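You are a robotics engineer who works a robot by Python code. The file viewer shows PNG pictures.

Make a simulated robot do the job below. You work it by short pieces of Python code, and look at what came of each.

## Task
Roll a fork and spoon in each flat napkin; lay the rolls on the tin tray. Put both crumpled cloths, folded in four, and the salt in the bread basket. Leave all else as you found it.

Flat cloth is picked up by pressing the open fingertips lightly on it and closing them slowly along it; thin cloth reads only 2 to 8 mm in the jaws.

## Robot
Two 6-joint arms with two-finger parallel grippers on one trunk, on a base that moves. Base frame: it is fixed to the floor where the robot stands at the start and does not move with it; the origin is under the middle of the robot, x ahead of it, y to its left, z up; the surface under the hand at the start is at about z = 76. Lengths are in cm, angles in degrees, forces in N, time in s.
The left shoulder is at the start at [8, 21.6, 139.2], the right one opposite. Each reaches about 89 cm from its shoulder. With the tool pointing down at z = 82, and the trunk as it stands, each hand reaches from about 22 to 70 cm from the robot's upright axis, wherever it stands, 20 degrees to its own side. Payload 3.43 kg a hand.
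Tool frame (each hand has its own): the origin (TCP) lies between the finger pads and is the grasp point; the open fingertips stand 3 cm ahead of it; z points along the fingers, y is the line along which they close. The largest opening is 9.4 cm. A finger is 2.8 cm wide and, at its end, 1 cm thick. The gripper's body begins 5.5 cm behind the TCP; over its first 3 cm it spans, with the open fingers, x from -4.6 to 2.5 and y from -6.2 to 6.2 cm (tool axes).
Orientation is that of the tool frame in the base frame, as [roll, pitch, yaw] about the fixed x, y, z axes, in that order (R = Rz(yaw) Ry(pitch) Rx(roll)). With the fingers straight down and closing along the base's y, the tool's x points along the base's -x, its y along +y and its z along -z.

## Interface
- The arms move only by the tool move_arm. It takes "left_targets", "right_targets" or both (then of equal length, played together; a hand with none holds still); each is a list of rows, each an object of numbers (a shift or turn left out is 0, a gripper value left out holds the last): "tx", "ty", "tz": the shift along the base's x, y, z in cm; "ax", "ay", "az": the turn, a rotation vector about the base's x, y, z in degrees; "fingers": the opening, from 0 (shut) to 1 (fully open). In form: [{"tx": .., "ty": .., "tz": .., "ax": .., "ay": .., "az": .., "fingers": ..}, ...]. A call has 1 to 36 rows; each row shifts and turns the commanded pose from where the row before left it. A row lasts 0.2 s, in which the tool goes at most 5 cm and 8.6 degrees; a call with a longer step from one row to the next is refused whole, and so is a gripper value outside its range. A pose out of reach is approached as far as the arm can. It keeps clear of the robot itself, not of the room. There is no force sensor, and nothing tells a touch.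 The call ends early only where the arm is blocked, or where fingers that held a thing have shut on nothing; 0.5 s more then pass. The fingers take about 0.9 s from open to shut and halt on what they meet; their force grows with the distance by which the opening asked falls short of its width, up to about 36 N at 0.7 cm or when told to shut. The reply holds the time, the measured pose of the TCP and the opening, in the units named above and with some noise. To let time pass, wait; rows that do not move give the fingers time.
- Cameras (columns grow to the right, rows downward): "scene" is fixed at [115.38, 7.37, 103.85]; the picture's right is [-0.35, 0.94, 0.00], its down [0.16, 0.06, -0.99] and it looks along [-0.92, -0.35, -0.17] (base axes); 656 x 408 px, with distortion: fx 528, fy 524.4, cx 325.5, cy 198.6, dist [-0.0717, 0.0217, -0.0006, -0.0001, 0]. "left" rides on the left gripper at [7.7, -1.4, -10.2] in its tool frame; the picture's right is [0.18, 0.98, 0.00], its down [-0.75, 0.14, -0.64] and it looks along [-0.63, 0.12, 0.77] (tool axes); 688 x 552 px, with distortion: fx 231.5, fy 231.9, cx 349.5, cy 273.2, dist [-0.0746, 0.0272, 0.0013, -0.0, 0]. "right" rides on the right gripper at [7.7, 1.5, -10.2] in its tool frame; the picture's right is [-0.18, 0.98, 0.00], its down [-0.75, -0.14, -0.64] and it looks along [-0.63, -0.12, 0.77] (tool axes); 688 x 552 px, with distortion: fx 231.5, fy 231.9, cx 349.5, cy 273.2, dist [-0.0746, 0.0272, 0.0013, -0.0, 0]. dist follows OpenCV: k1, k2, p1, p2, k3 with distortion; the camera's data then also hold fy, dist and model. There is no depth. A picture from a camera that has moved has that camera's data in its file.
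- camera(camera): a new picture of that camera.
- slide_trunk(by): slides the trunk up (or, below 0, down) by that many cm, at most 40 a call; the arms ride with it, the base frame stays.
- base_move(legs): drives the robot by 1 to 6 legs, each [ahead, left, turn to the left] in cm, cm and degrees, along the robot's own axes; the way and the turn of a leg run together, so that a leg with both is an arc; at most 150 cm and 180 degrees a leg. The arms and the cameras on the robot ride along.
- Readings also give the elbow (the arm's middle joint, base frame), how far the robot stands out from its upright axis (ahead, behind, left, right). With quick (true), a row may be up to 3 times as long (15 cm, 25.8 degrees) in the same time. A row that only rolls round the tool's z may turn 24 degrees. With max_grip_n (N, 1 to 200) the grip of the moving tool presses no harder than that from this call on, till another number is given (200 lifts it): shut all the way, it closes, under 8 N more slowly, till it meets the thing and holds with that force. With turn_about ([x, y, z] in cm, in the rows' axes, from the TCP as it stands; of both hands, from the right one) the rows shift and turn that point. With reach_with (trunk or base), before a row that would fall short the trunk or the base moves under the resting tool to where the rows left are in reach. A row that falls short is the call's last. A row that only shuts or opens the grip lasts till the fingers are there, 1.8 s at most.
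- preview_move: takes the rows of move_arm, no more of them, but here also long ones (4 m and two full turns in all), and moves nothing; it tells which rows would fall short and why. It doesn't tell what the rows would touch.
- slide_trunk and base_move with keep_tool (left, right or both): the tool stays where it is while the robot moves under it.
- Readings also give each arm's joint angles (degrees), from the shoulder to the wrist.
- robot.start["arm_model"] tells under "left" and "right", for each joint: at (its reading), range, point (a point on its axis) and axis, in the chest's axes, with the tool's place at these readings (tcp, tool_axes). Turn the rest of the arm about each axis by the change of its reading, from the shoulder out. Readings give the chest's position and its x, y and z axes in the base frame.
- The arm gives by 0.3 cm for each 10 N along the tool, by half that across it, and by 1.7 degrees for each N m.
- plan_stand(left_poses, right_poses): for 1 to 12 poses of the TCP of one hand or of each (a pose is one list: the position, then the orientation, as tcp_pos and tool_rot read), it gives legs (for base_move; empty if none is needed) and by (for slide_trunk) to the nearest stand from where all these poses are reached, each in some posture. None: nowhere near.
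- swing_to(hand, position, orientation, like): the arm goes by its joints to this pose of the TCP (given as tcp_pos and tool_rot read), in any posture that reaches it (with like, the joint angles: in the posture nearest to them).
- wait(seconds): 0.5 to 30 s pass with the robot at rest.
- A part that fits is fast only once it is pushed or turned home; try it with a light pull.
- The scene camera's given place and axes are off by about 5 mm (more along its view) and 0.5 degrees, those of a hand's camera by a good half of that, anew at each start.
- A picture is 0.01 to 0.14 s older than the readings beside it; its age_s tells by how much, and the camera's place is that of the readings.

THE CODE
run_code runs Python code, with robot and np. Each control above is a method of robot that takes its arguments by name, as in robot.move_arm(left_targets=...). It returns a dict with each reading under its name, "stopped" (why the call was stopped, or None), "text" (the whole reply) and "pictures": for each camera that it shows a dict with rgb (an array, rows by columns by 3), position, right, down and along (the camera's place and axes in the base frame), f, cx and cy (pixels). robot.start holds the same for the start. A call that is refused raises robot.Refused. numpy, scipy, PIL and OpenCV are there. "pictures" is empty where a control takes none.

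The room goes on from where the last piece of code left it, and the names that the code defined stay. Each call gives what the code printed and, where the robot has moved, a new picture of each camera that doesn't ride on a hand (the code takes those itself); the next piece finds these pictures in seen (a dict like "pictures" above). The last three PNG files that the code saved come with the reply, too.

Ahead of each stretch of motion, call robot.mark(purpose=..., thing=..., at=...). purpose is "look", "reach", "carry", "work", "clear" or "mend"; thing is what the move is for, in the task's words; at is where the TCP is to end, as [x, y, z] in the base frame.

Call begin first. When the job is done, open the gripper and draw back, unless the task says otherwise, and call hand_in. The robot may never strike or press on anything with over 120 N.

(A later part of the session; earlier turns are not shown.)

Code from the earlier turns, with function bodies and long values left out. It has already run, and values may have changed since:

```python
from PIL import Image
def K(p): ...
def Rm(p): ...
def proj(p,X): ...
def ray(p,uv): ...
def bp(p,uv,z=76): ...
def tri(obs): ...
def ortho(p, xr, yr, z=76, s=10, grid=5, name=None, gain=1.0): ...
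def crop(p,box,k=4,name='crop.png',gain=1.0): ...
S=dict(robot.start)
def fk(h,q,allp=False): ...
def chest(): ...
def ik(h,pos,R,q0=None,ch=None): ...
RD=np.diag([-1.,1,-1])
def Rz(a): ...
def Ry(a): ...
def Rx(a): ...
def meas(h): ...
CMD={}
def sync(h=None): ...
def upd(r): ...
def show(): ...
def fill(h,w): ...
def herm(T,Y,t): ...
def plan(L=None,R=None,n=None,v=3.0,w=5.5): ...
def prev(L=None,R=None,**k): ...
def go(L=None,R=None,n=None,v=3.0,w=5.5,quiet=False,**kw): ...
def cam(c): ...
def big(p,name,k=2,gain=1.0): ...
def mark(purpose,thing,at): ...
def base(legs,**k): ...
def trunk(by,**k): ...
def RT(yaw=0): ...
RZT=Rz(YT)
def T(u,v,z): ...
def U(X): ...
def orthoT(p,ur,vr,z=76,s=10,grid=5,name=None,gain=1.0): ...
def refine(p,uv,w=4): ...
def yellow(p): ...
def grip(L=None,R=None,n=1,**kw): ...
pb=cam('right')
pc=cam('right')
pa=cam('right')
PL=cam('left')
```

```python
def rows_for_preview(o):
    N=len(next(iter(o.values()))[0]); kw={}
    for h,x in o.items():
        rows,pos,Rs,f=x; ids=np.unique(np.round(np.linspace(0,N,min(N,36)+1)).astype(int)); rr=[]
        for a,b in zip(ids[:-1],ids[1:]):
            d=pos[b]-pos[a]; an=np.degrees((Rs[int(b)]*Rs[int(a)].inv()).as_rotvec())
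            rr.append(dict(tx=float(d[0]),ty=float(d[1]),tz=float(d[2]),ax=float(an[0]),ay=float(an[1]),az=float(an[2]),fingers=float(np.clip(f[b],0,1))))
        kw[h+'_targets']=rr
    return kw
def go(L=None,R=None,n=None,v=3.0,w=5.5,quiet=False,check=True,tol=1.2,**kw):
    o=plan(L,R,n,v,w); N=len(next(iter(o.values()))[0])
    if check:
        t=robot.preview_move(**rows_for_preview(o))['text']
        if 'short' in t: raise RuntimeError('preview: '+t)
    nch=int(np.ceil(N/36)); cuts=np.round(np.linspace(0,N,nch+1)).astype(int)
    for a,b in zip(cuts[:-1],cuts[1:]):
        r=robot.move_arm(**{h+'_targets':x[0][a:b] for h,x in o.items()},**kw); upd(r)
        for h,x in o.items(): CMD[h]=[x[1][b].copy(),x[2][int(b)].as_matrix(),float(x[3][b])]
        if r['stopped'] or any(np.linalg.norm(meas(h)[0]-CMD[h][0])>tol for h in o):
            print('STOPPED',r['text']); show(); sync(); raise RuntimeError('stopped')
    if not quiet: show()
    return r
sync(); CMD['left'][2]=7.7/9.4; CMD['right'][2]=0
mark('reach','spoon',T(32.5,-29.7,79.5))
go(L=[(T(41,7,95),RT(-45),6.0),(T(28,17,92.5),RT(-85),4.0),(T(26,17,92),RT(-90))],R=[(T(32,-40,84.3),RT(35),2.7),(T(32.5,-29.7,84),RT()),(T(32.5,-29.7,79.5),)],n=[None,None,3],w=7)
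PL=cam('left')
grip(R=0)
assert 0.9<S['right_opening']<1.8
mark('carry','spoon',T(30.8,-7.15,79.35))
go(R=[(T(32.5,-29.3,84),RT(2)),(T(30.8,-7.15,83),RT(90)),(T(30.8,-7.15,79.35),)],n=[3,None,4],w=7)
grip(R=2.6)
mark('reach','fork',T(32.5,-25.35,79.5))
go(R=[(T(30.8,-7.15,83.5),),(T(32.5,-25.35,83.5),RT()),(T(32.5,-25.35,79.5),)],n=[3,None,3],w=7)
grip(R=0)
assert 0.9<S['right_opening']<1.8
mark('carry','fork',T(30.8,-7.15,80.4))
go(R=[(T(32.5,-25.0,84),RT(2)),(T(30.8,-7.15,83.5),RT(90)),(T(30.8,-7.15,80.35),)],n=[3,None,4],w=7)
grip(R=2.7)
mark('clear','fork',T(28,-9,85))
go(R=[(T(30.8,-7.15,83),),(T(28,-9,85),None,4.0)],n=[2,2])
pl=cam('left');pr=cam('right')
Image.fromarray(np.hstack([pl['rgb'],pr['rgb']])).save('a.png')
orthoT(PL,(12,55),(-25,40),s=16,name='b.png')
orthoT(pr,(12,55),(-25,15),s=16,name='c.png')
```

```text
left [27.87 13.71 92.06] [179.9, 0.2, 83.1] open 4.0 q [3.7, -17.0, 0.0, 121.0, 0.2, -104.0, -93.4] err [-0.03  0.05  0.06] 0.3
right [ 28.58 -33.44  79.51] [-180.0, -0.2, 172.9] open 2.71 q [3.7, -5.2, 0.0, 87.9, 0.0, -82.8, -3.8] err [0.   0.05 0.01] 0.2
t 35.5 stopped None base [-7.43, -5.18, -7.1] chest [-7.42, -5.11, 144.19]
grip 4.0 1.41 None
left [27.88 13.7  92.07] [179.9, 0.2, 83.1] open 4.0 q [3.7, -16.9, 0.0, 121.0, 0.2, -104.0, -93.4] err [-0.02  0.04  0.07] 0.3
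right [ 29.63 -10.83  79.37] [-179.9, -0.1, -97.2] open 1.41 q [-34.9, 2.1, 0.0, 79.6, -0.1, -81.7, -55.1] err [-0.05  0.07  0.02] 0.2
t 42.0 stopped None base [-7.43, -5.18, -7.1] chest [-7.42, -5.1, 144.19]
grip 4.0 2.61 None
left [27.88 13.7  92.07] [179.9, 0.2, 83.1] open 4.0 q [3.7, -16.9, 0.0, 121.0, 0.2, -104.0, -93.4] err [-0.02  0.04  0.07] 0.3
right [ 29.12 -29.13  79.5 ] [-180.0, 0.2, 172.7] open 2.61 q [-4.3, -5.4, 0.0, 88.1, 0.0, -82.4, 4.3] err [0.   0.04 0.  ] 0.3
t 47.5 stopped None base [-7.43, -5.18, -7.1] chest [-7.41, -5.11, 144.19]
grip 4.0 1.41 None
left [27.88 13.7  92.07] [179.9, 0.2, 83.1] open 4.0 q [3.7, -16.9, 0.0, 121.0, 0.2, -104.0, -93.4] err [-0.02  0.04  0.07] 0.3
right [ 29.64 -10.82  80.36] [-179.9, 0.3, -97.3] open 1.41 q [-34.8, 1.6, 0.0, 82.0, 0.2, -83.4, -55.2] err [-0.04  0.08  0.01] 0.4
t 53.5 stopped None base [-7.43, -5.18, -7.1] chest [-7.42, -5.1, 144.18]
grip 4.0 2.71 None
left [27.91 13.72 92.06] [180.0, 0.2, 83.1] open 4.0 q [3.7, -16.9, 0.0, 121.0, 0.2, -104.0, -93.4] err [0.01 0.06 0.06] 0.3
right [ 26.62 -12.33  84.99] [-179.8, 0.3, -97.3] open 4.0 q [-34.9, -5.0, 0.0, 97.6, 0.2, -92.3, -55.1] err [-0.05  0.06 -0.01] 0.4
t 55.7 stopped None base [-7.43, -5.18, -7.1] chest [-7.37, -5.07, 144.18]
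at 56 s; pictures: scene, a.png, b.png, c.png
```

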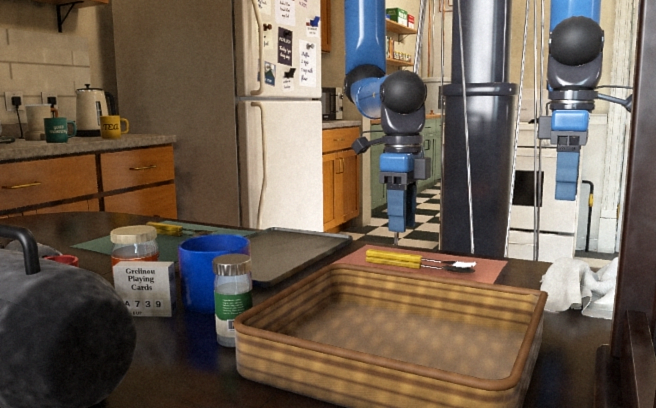

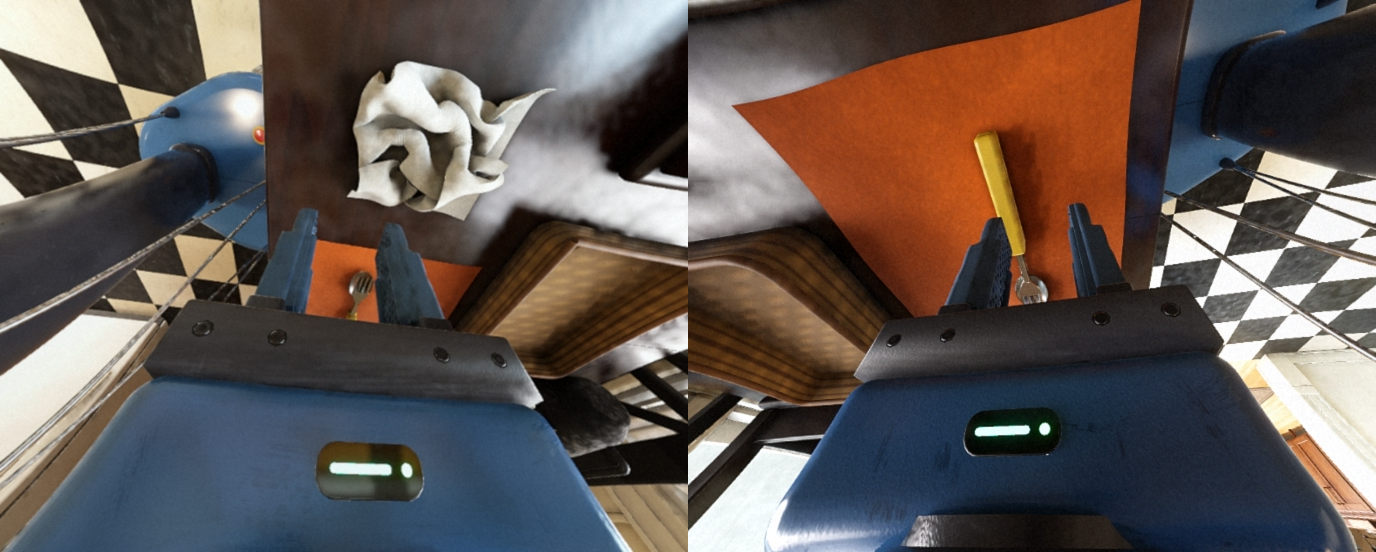

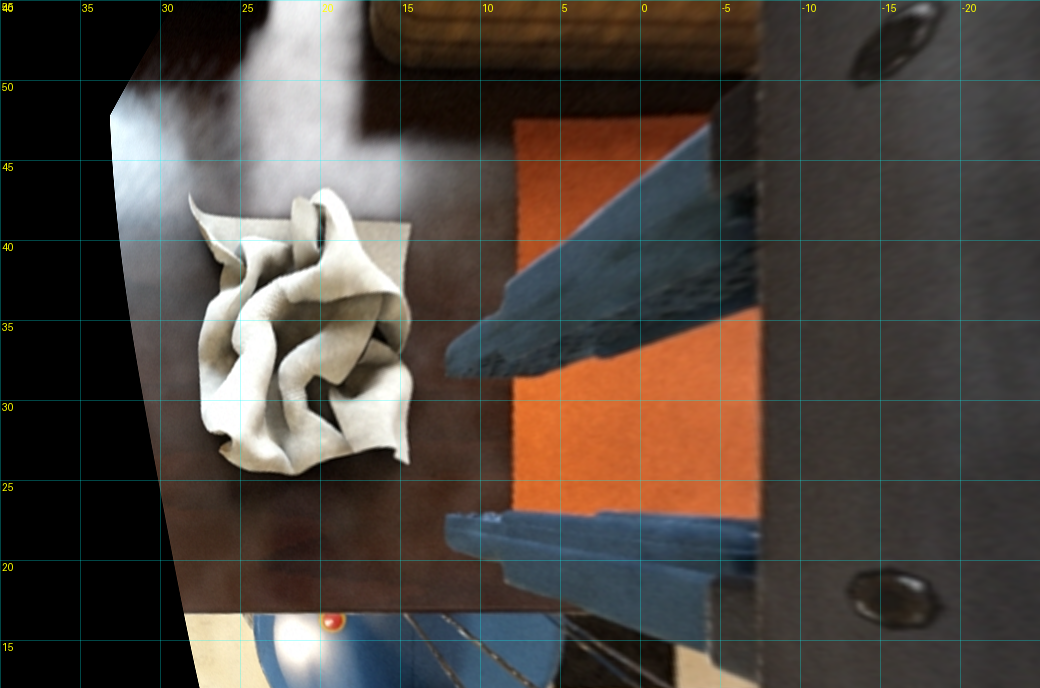

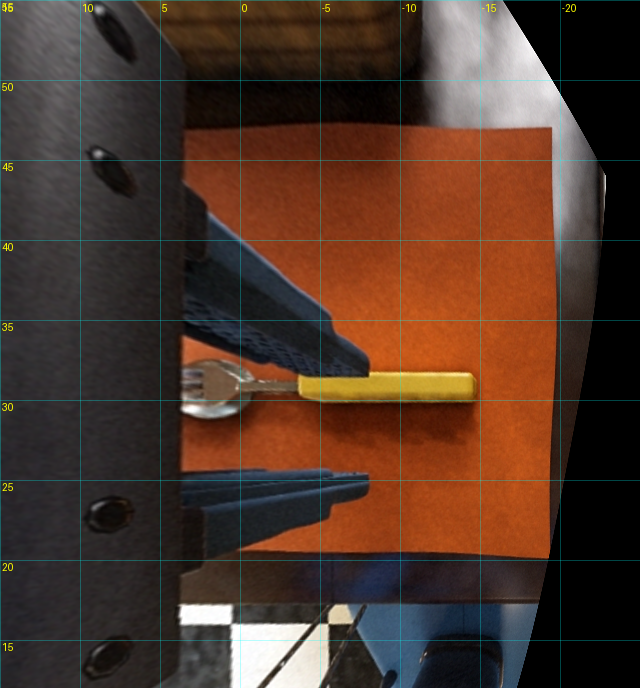

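```python
def RL(t=0): return RZT@Ry(t)@Rz(-90)@RD   # t>0: fingers point toward the robot
def RR(t=0): return RZT@Ry(t)@Rz(90)@RD
def tip(u,v,z,R): return (T(u,v,z)-3*R[:,2],R)
def look(name='a.png',cams=('left','right')):
    ps=[cam(c) for c in cams]; Image.fromarray(np.hstack([p['rgb'] for p in ps])).save(name); return ps
vl,vr=2.2,-13.4
mark('reach','orange napkin',T(22.6,vr,78.95))
go(L=[(T(22.6,vl+1.5,84),RL(),3.6),(T(22.6,vl,80.3),),(T(22.6,vl,78.95),)],R=[(T(22.9,vr+.3,83),RR(),3.6),(T(22.6,vr,80.3),),(T(22.6,vr,78.95),)],n=[6,3,3])
pl,pr=look('a.png')
grip(0,0,n=6,max_grip_n=25)
show()
pl,pr=look('b.png')
crop(cam('scene'),(330,170,540,300),6,'c.png',1.2)
```

```text
left [22.63 -0.54 79.14] [179.9, 0.1, 82.6] open 3.58 q [-31.8, -14.9, 0.0, 96.0, 0.0, -81.0, -58.3] err [-0.07  0.07  0.19] 0.3
right [ 20.72 -16.01  79.14] [-179.9, 0.2, -97.2] open 3.61 q [-33.7, -14.0, 0.0, 95.3, 0.2, -81.1, -56.3] err [-0.05  0.08  0.19] 0.2
t 59.1 stopped None base [-7.43, -5.18, -7.1] chest [-7.5, -5.09, 144.19]
grip 0.21 0.2 None
left [22.69 -0.58 79.13] [-180.0, 0.3, 82.6] open 0.21 q [-31.7, -14.8, 0.0, 95.9, 0.3, -81.0, -58.5] err [-0.01  0.03  0.18] 0.4
right [ 20.72 -15.98  79.15] [-179.7, 0.3, -97.3] open 0.2 q [-33.8, -14.1, 0.0, 95.4, 0.1, -80.9, -56.1] err [-0.05  0.11  0.2 ] 0.5
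t 63.1 stopped None base [-7.43, -5.18, -7.1] chest [-7.48, -5.08, 144.19]
at 63 s; pictures: scene, a.png, b.png, c.png
```

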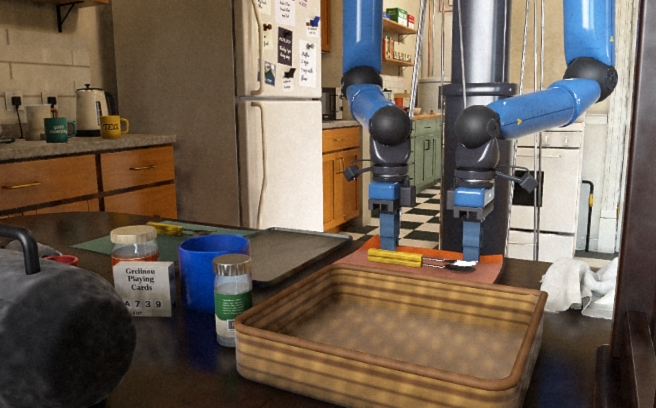

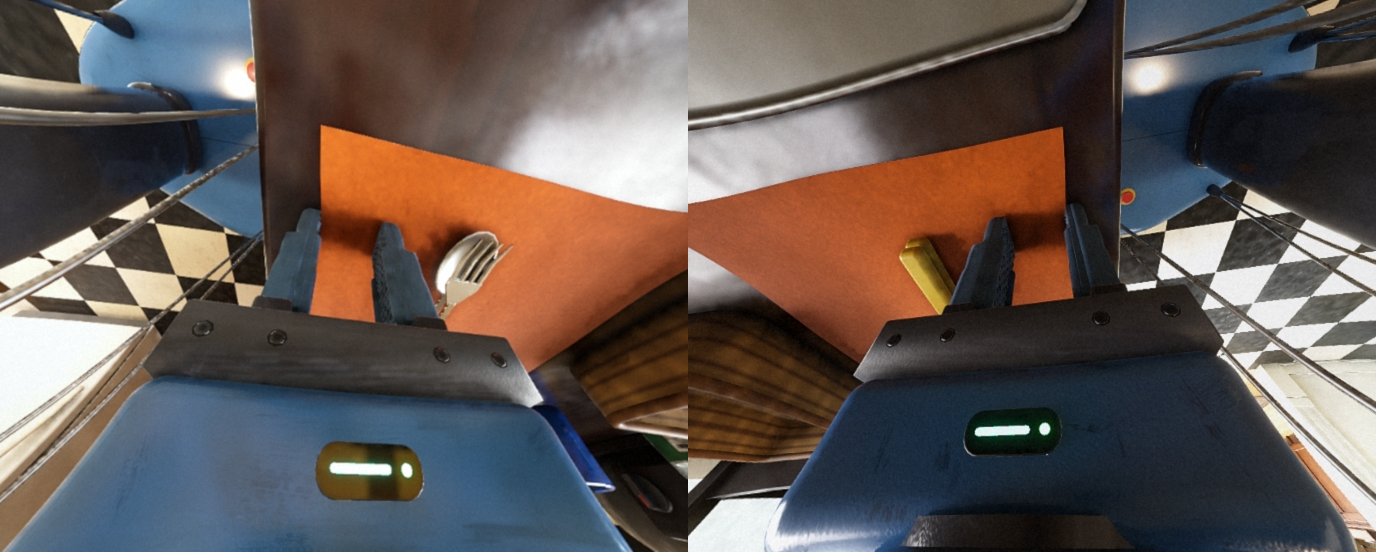

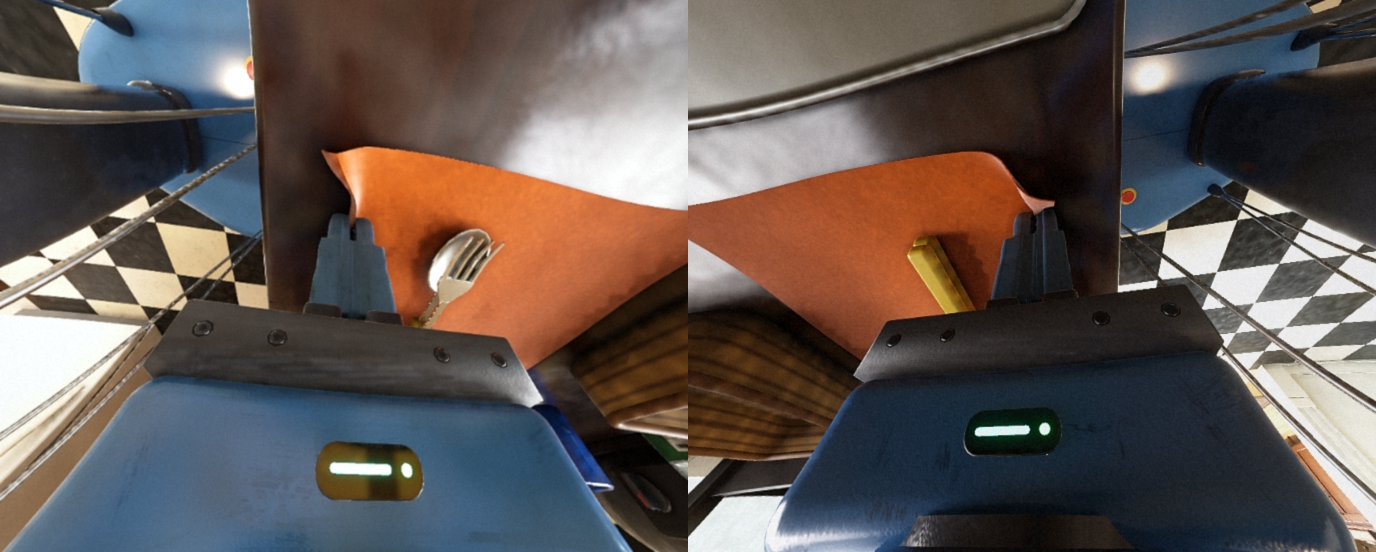

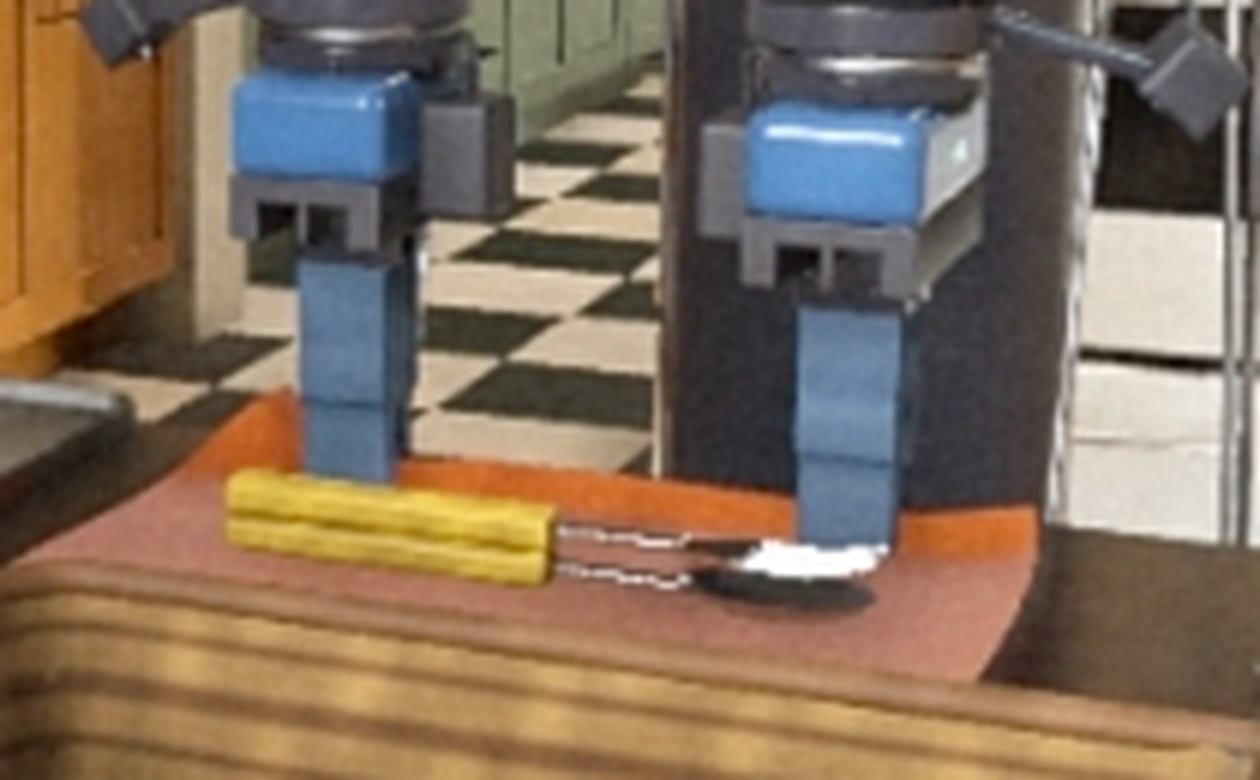

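```python
def both(path,vl,vr,f=None):
    L=[];R=[]
    for w in path:
        u,z,t=w[:3]; ff=w[3] if len(w)>3 else None
        L.append(tip(u,vl,z,RL(t))+(ff,)); R.append(tip(u,vr,z,RR(t))+(ff,))
    return dict(L=L,R=R)
mark('work','orange napkin',T(35,vr,81.6))
go(**both([(24.3,80.0,5),(28.3,82.0,15),(31.5,81.1,27),(33.4,79.0,35)],vl,vr),n=[3,3,3,3])
pl,pr=look('a.png')
crop(cam('scene'),(330,170,540,300),6,'c.png',1.2)
```

```text
left [35.17 -2.12 81.53] [-144.9, 0.1, 83.0] open 0.21 q [-16.1, 26.0, 0.0, 42.9, 9.6, -102.7, -74.5] err [0.05 0.04 0.07] 0.2
right [ 33.17 -17.57  81.47] [145.1, -0.3, -97.3] open 0.2 q [-17.5, 26.7, 0.0, 41.6, 9.9, -101.8, -73.2] err [-0.03  0.07  0.01] 0.4
t 66.0 stopped None base [-7.43, -5.18, -7.1] chest [-7.38, -5.11, 144.18]
at 66 s; pictures: scene, a.png, c.png
```

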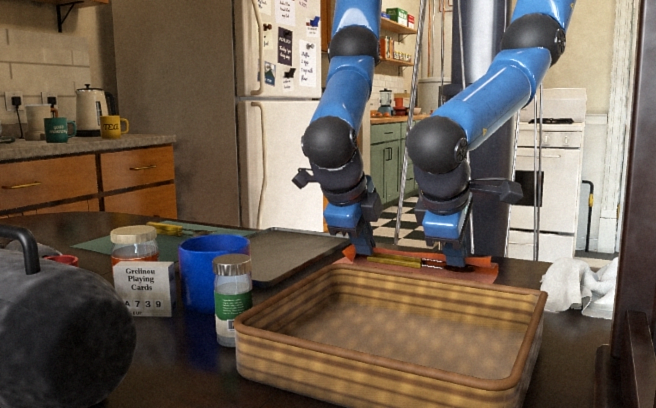

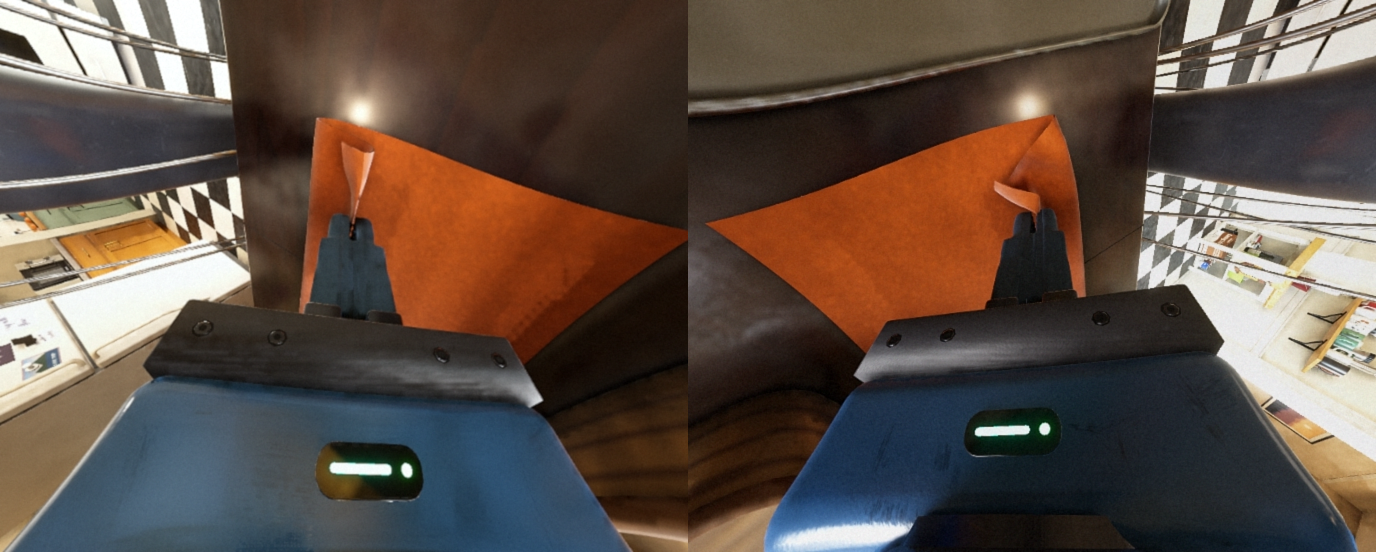

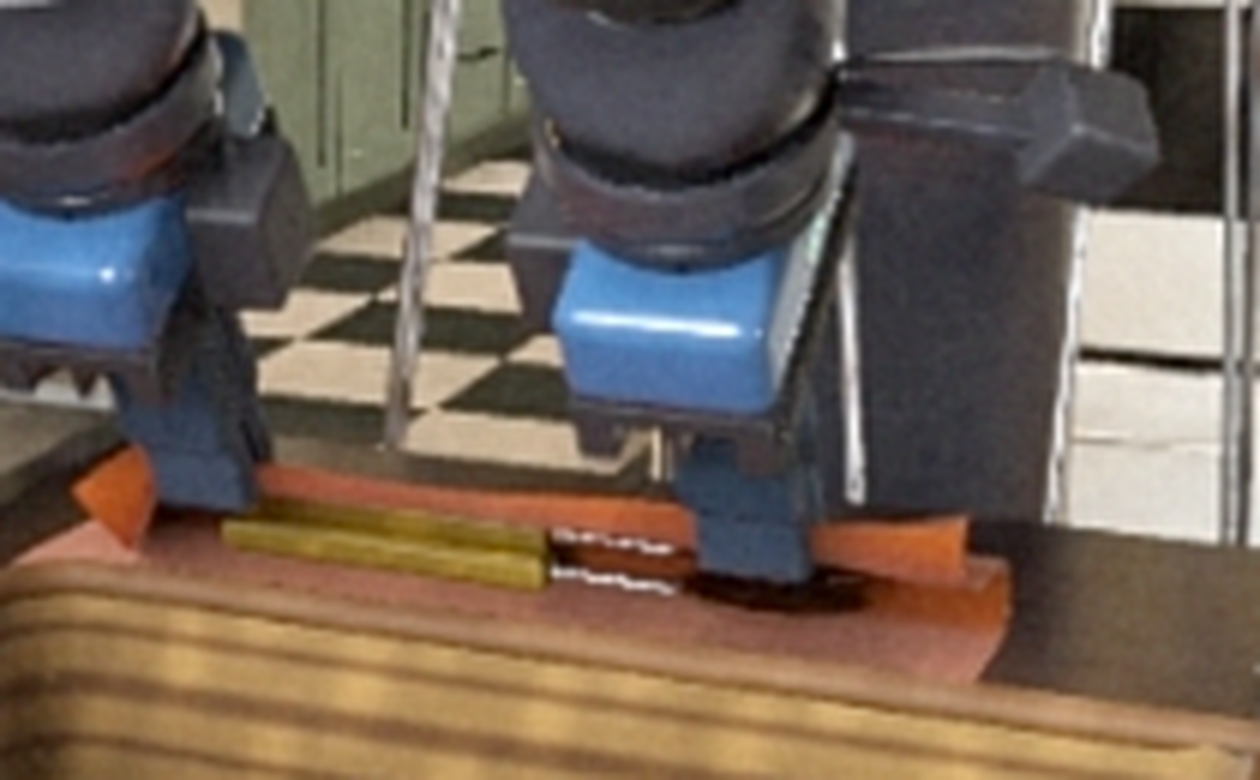

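```python
go(**both([(34.0,78.0,35)],vl,vr),n=[2],quiet=True)
mark('clear','orange napkin',T(40,vr,85))
grip(1.6,1.6)
go(**both([(37.0,79.2,28,2.2),(40.5,83,5,3.6)],vl,vr),n=[3,4])
pl,pr=look('a.png')
crop(cam('scene'),(330,170,540,300),6,'c.png',1.2)
a=orthoT(pl,(18,52),(-12,14),s=20,grid=2); b=orthoT(pr,(18,52),(-24,2),s=20,grid=2)
Image.fromarray(np.hstack([a,b])).save('b.png')
```

```text
grip 1.6 1.59 None
left [40.72 -2.83 85.96] [-174.9, 0.2, 82.9] open 3.61 q [-17.7, 12.6, 0.0, 78.3, 1.8, -95.6, -72.1] err [-0.    0.03 -0.03] 0.2
right [ 38.72 -18.34  86.02] [174.9, 0.1, -97.3] open 3.58 q [-19.0, 13.1, 0.0, 77.7, 1.7, -95.5, -70.8] err [-0.07 -0.    0.03] 0.2
t 70.3 stopped None base [-7.43, -5.18, -7.1] chest [-7.41, -5.11, 144.18]
at 70 s; pictures: scene, a.png, c.png, b.png
```

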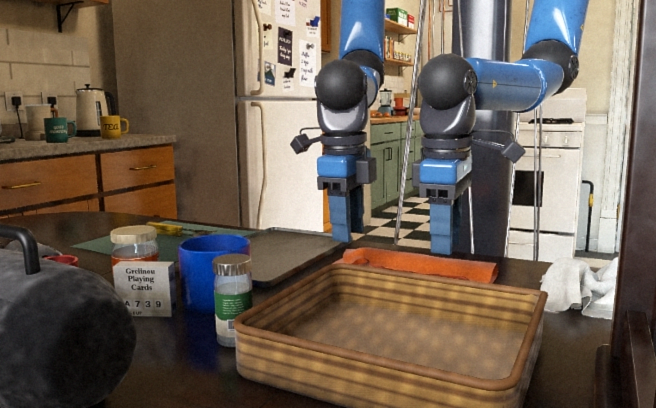

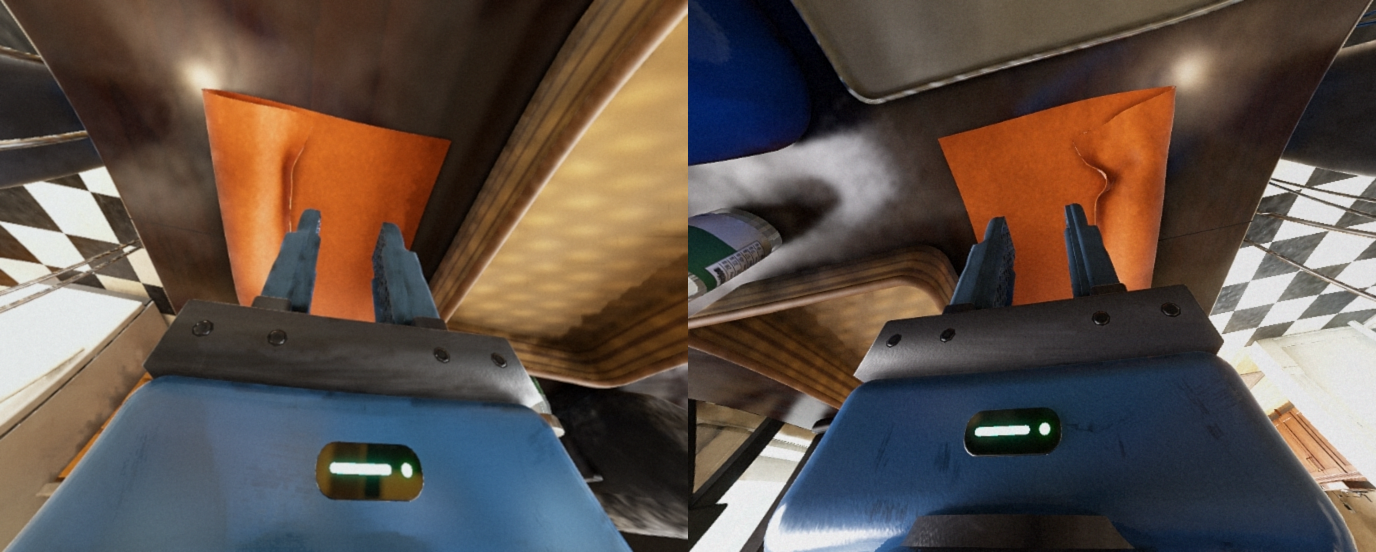

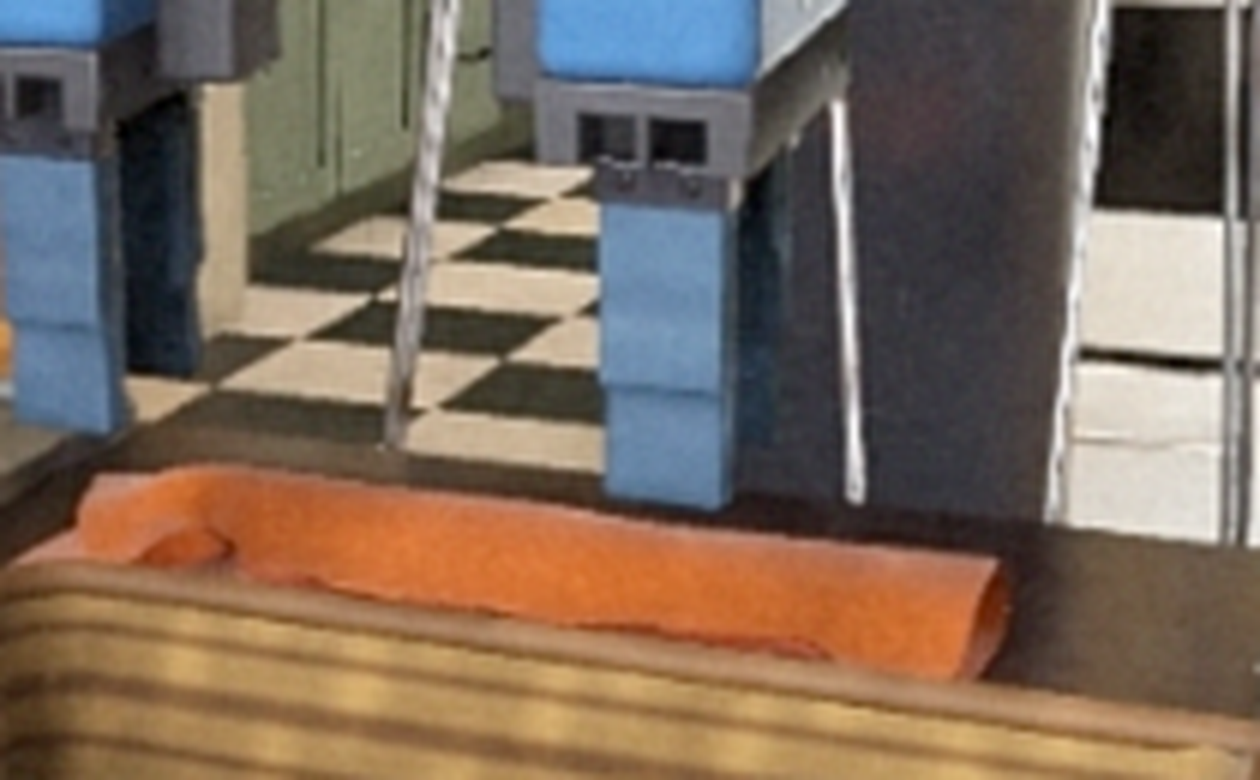

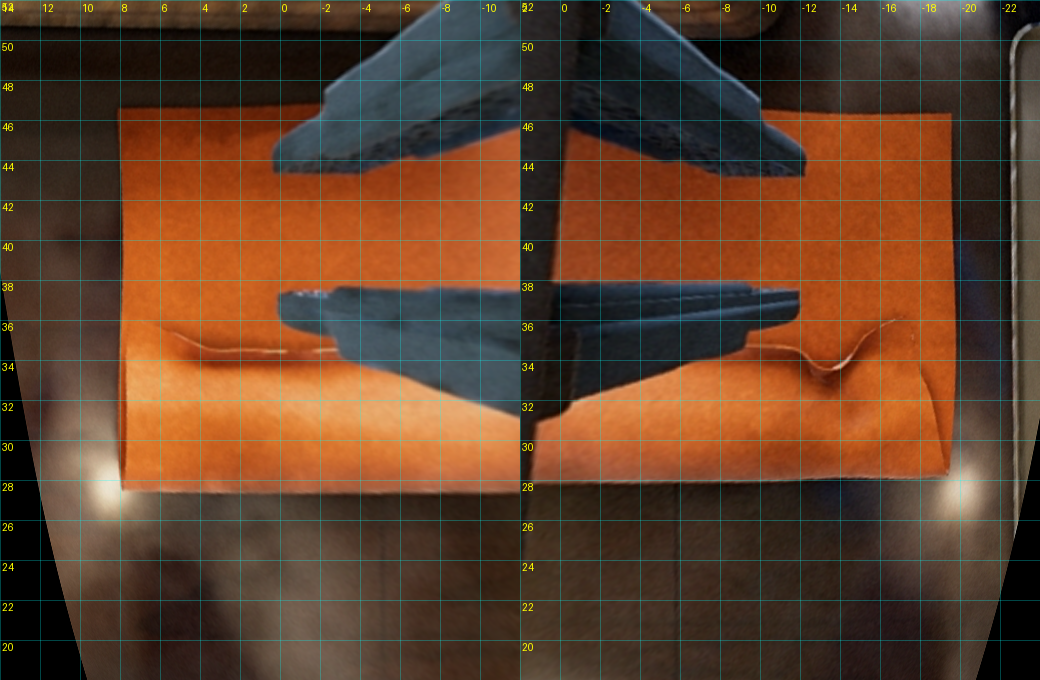

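```python
mark('reach','orange napkin',T(44.5,vr,78.95))
go(**both([(44.5,78,0,3.6),(44.5,75.95,0)],vl,vr),n=[4,3])
pl,pr=look('a.png')
a=orthoT(pl,(38,52),(-4,12),z=76.1,s=35,grid=1); b=orthoT(pr,(38,52),(-23,-7),z=76.1,s=35,grid=1)
Image.fromarray(np.hstack([a,b])).save('c.png')
grip(0,0,n=5)
pl,pr=look('b.png')
prev(**both([(41,83.5,0),(34,86.5,-10),(27,84.3,-25),(22.8,78,-35)],vl,vr),n=[4,3,3,4])
```

```text
left [44.41 -3.35 79.15] [179.8, 0.1, 82.8] open 3.61 q [-17.0, 19.2, 0.0, 56.1, 0.1, -75.2, -72.9] err [-0.02 -0.03  0.2 ] 0.2
right [ 42.48 -18.75  79.16] [-179.7, 0.0, -97.3] open 3.58 q [-18.3, 19.9, 0.0, 55.2, -0.1, -74.8, -71.6] err [-0.02  0.05  0.21] 0.4
t 72.0 stopped None base [-7.43, -5.18, -7.1] chest [-7.57, -5.1, 144.21]
grip 0.18 0.15 None
14 rows: every row is in reach
at 76 s; pictures: scene, a.png, c.png, b.png
```

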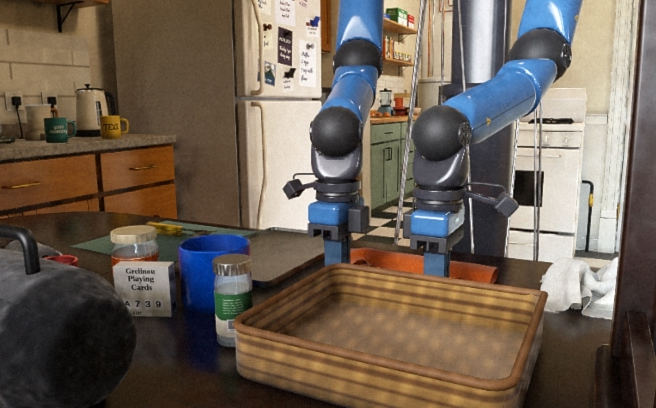

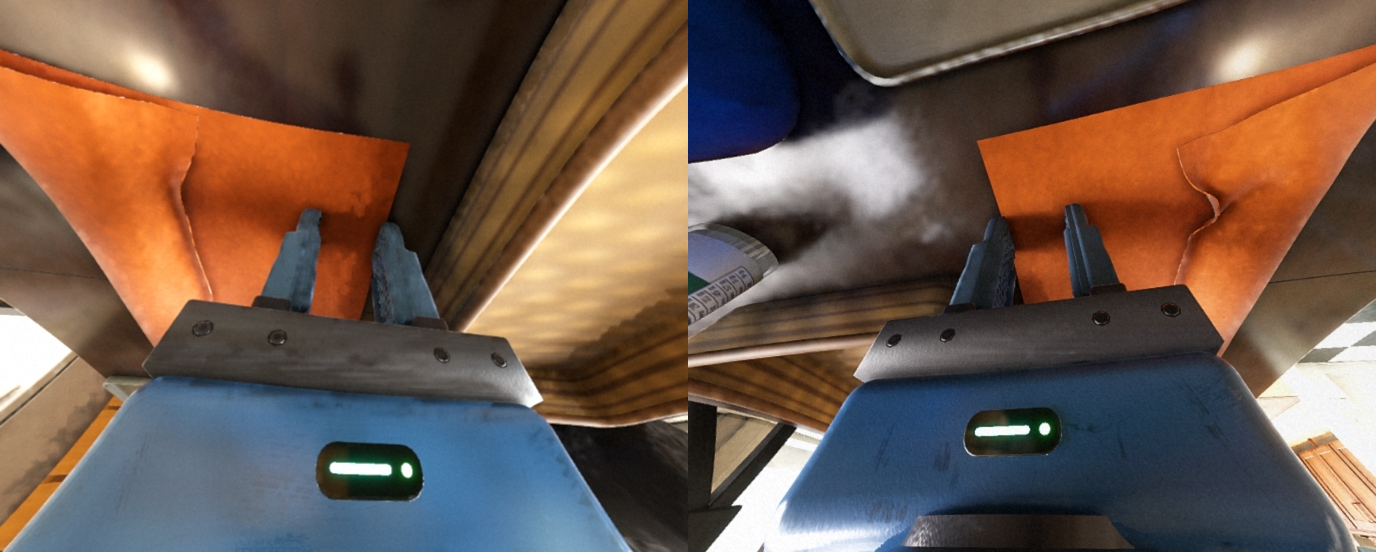

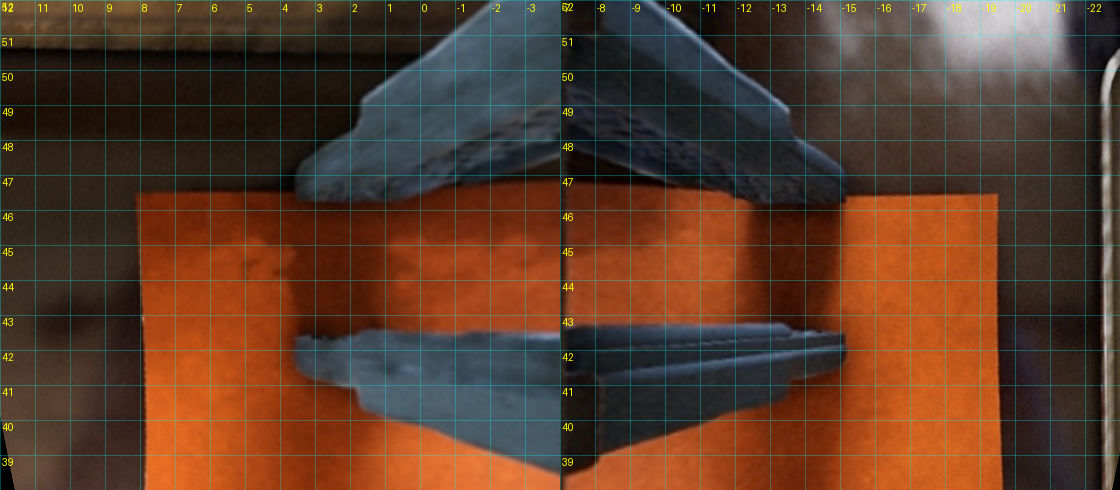

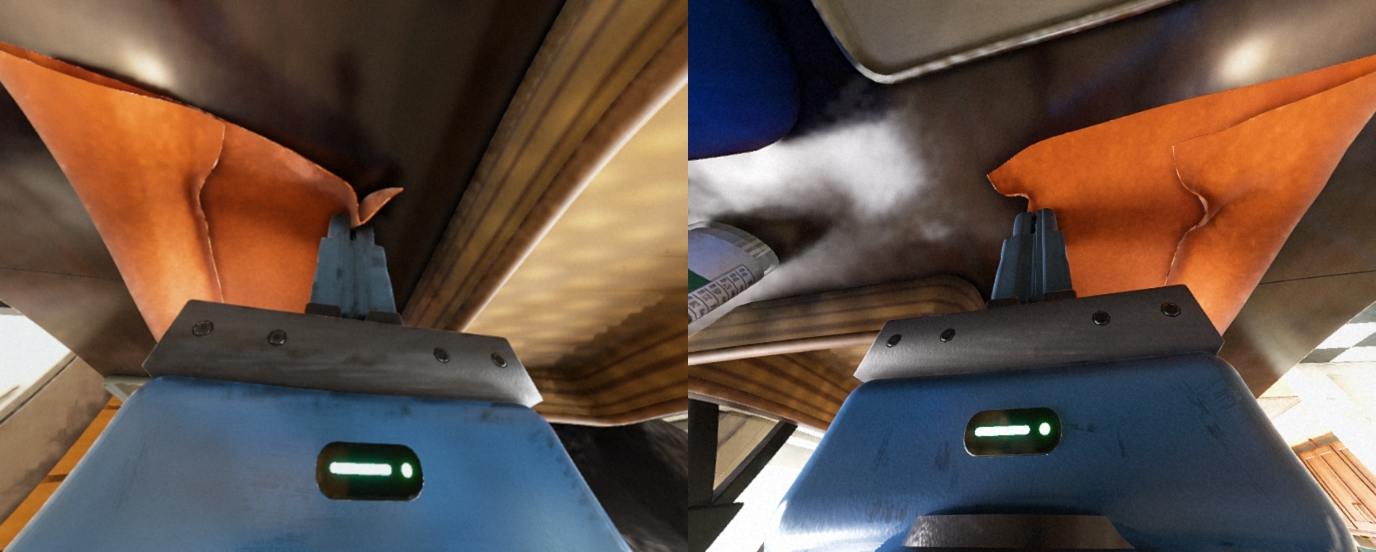

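```python
mark('work','orange napkin',T(22.2,vr,80.5))
go(**both([(41.3,83,0),(34.5,86.0,-10),(28,83.8,-24),(23.9,78.2,-35)],vl,vr),n=[4,3,3,4])
pl,pr=look('a.png')
crop(cam('scene'),(330,170,540,300),6,'c.png',1.2)
a=orthoT(pl,(16,42),(-12,14),z=77,s=20,grid=2); b=orthoT(pr,(16,42),(-24,2),z=77,s=20,grid=2)
Image.fromarray(np.hstack([a,b])).save('b.png')
```

```text
left [22.29 -0.6  80.71] [145.2, 0.2, 82.6] open 0.18 q [-55.2, -27.1, 0.0, 100.4, -34.0, -56.5, -20.0] err [ 0.01 -0.04  0.05] 0.4
right [ 20.33 -16.    80.7 ] [-145.0, 0.3, -96.8] open 0.15 q [-57.0, -26.1, 0.0, 99.7, -34.4, -57.5, -18.5] err [-0.02  0.04  0.04] 0.4
t 78.8 stopped None base [-7.43, -5.18, -7.1] chest [-7.42, -5.11, 144.19]
at 79 s; pictures: scene, a.png, c.png, b.png
```

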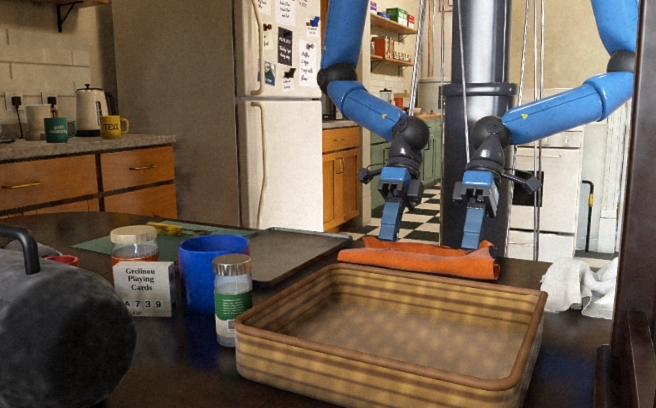

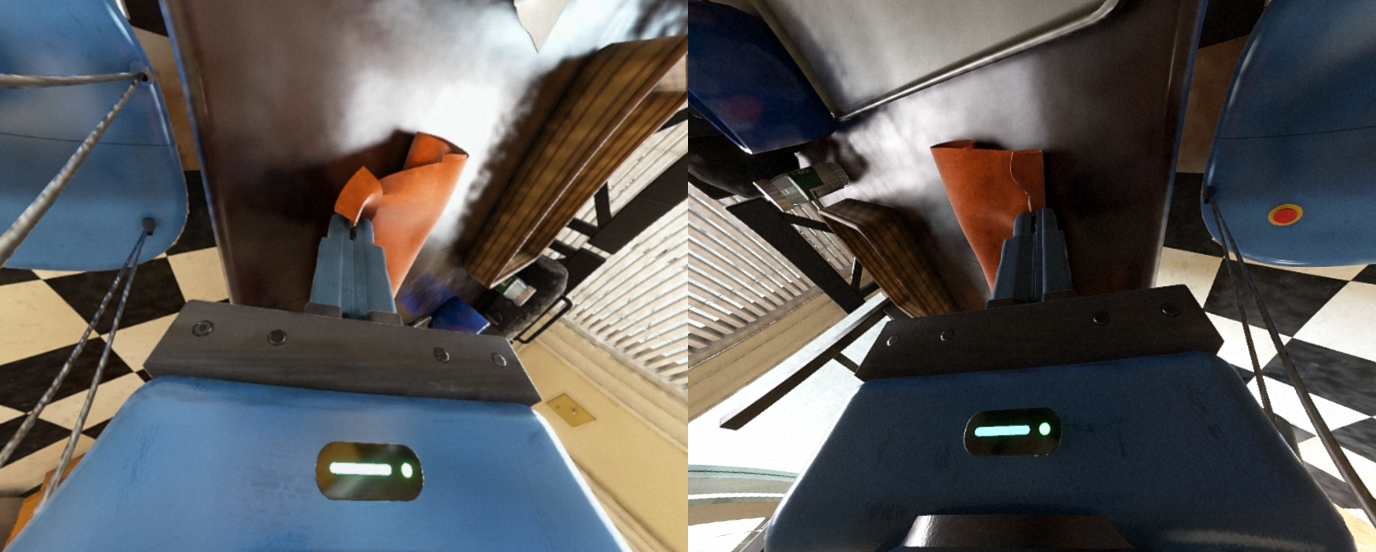

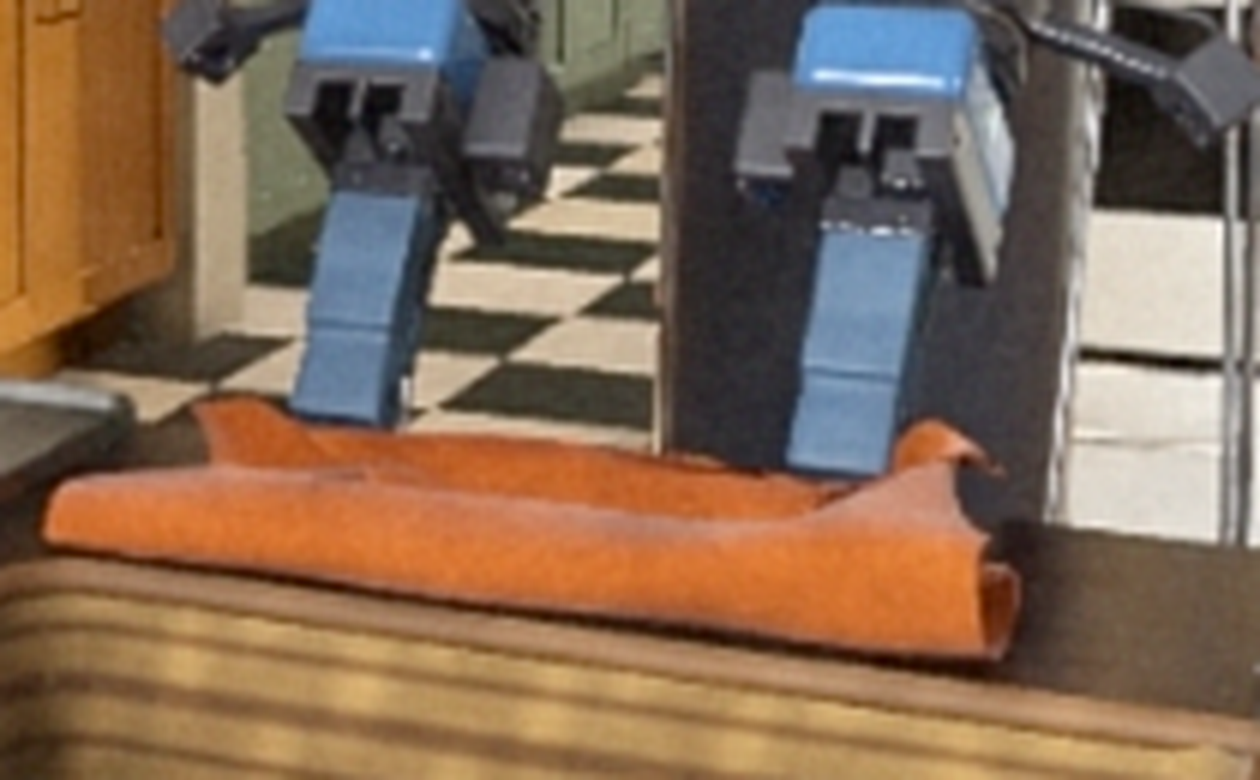

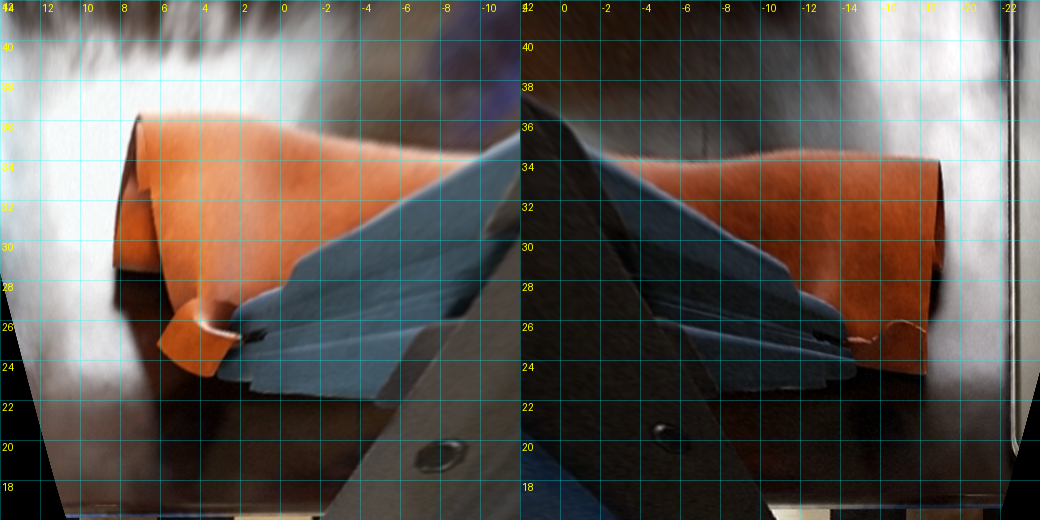

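```python
go(**both([(23.3,77.1,-35)],vl,vr),n=[2],quiet=True)
mark('clear','orange napkin',T(29,-8,86))
grip(1.6,1.6)
d=both([(20.6,78.4,-28,2.4)],vl,vr)
go(L=d['L']+[(T(21,7,86),RL(-8),3.6),(T(28,13,88),RL())],R=d['R']+[(T(21,-12,85),RR(-8),5),(T(30,-8,86),RR(),7.5)],n=[3,4,4])
pl,pr=look('a.png')
crop(cam('scene'),(330,170,540,300),6,'c.png',1.2)
a=orthoT(pl,(16,42),(-12,14),z=77,s=20,grid=2); b=orthoT(pr,(16,42),(-24,6),z=77,s=20,grid=2)
Image.fromarray(np.hstack([a,b])).save('b.png')
```

```text
grip 1.57 1.65 None
left [29.41  9.43 88.02] [179.7, 0.4, 82.6] open 3.58 q [-5.1, -14.1, 0.0, 111.4, 0.4, -97.1, -85.1] err [ 0.02 -0.01  0.02] 0.6
right [ 28.7  -11.65  86.02] [-180.0, 0.2, -97.4] open 7.54 q [-34.2, -1.5, 0.0, 95.7, 0.2, -94.1, -55.6] err [-0.08 -0.    0.02] 0.4
t 83.2 stopped None base [-7.43, -5.18, -7.1] chest [-7.46, -5.11, 144.19]
at 83 s; pictures: scene, a.png, c.png, b.png
```

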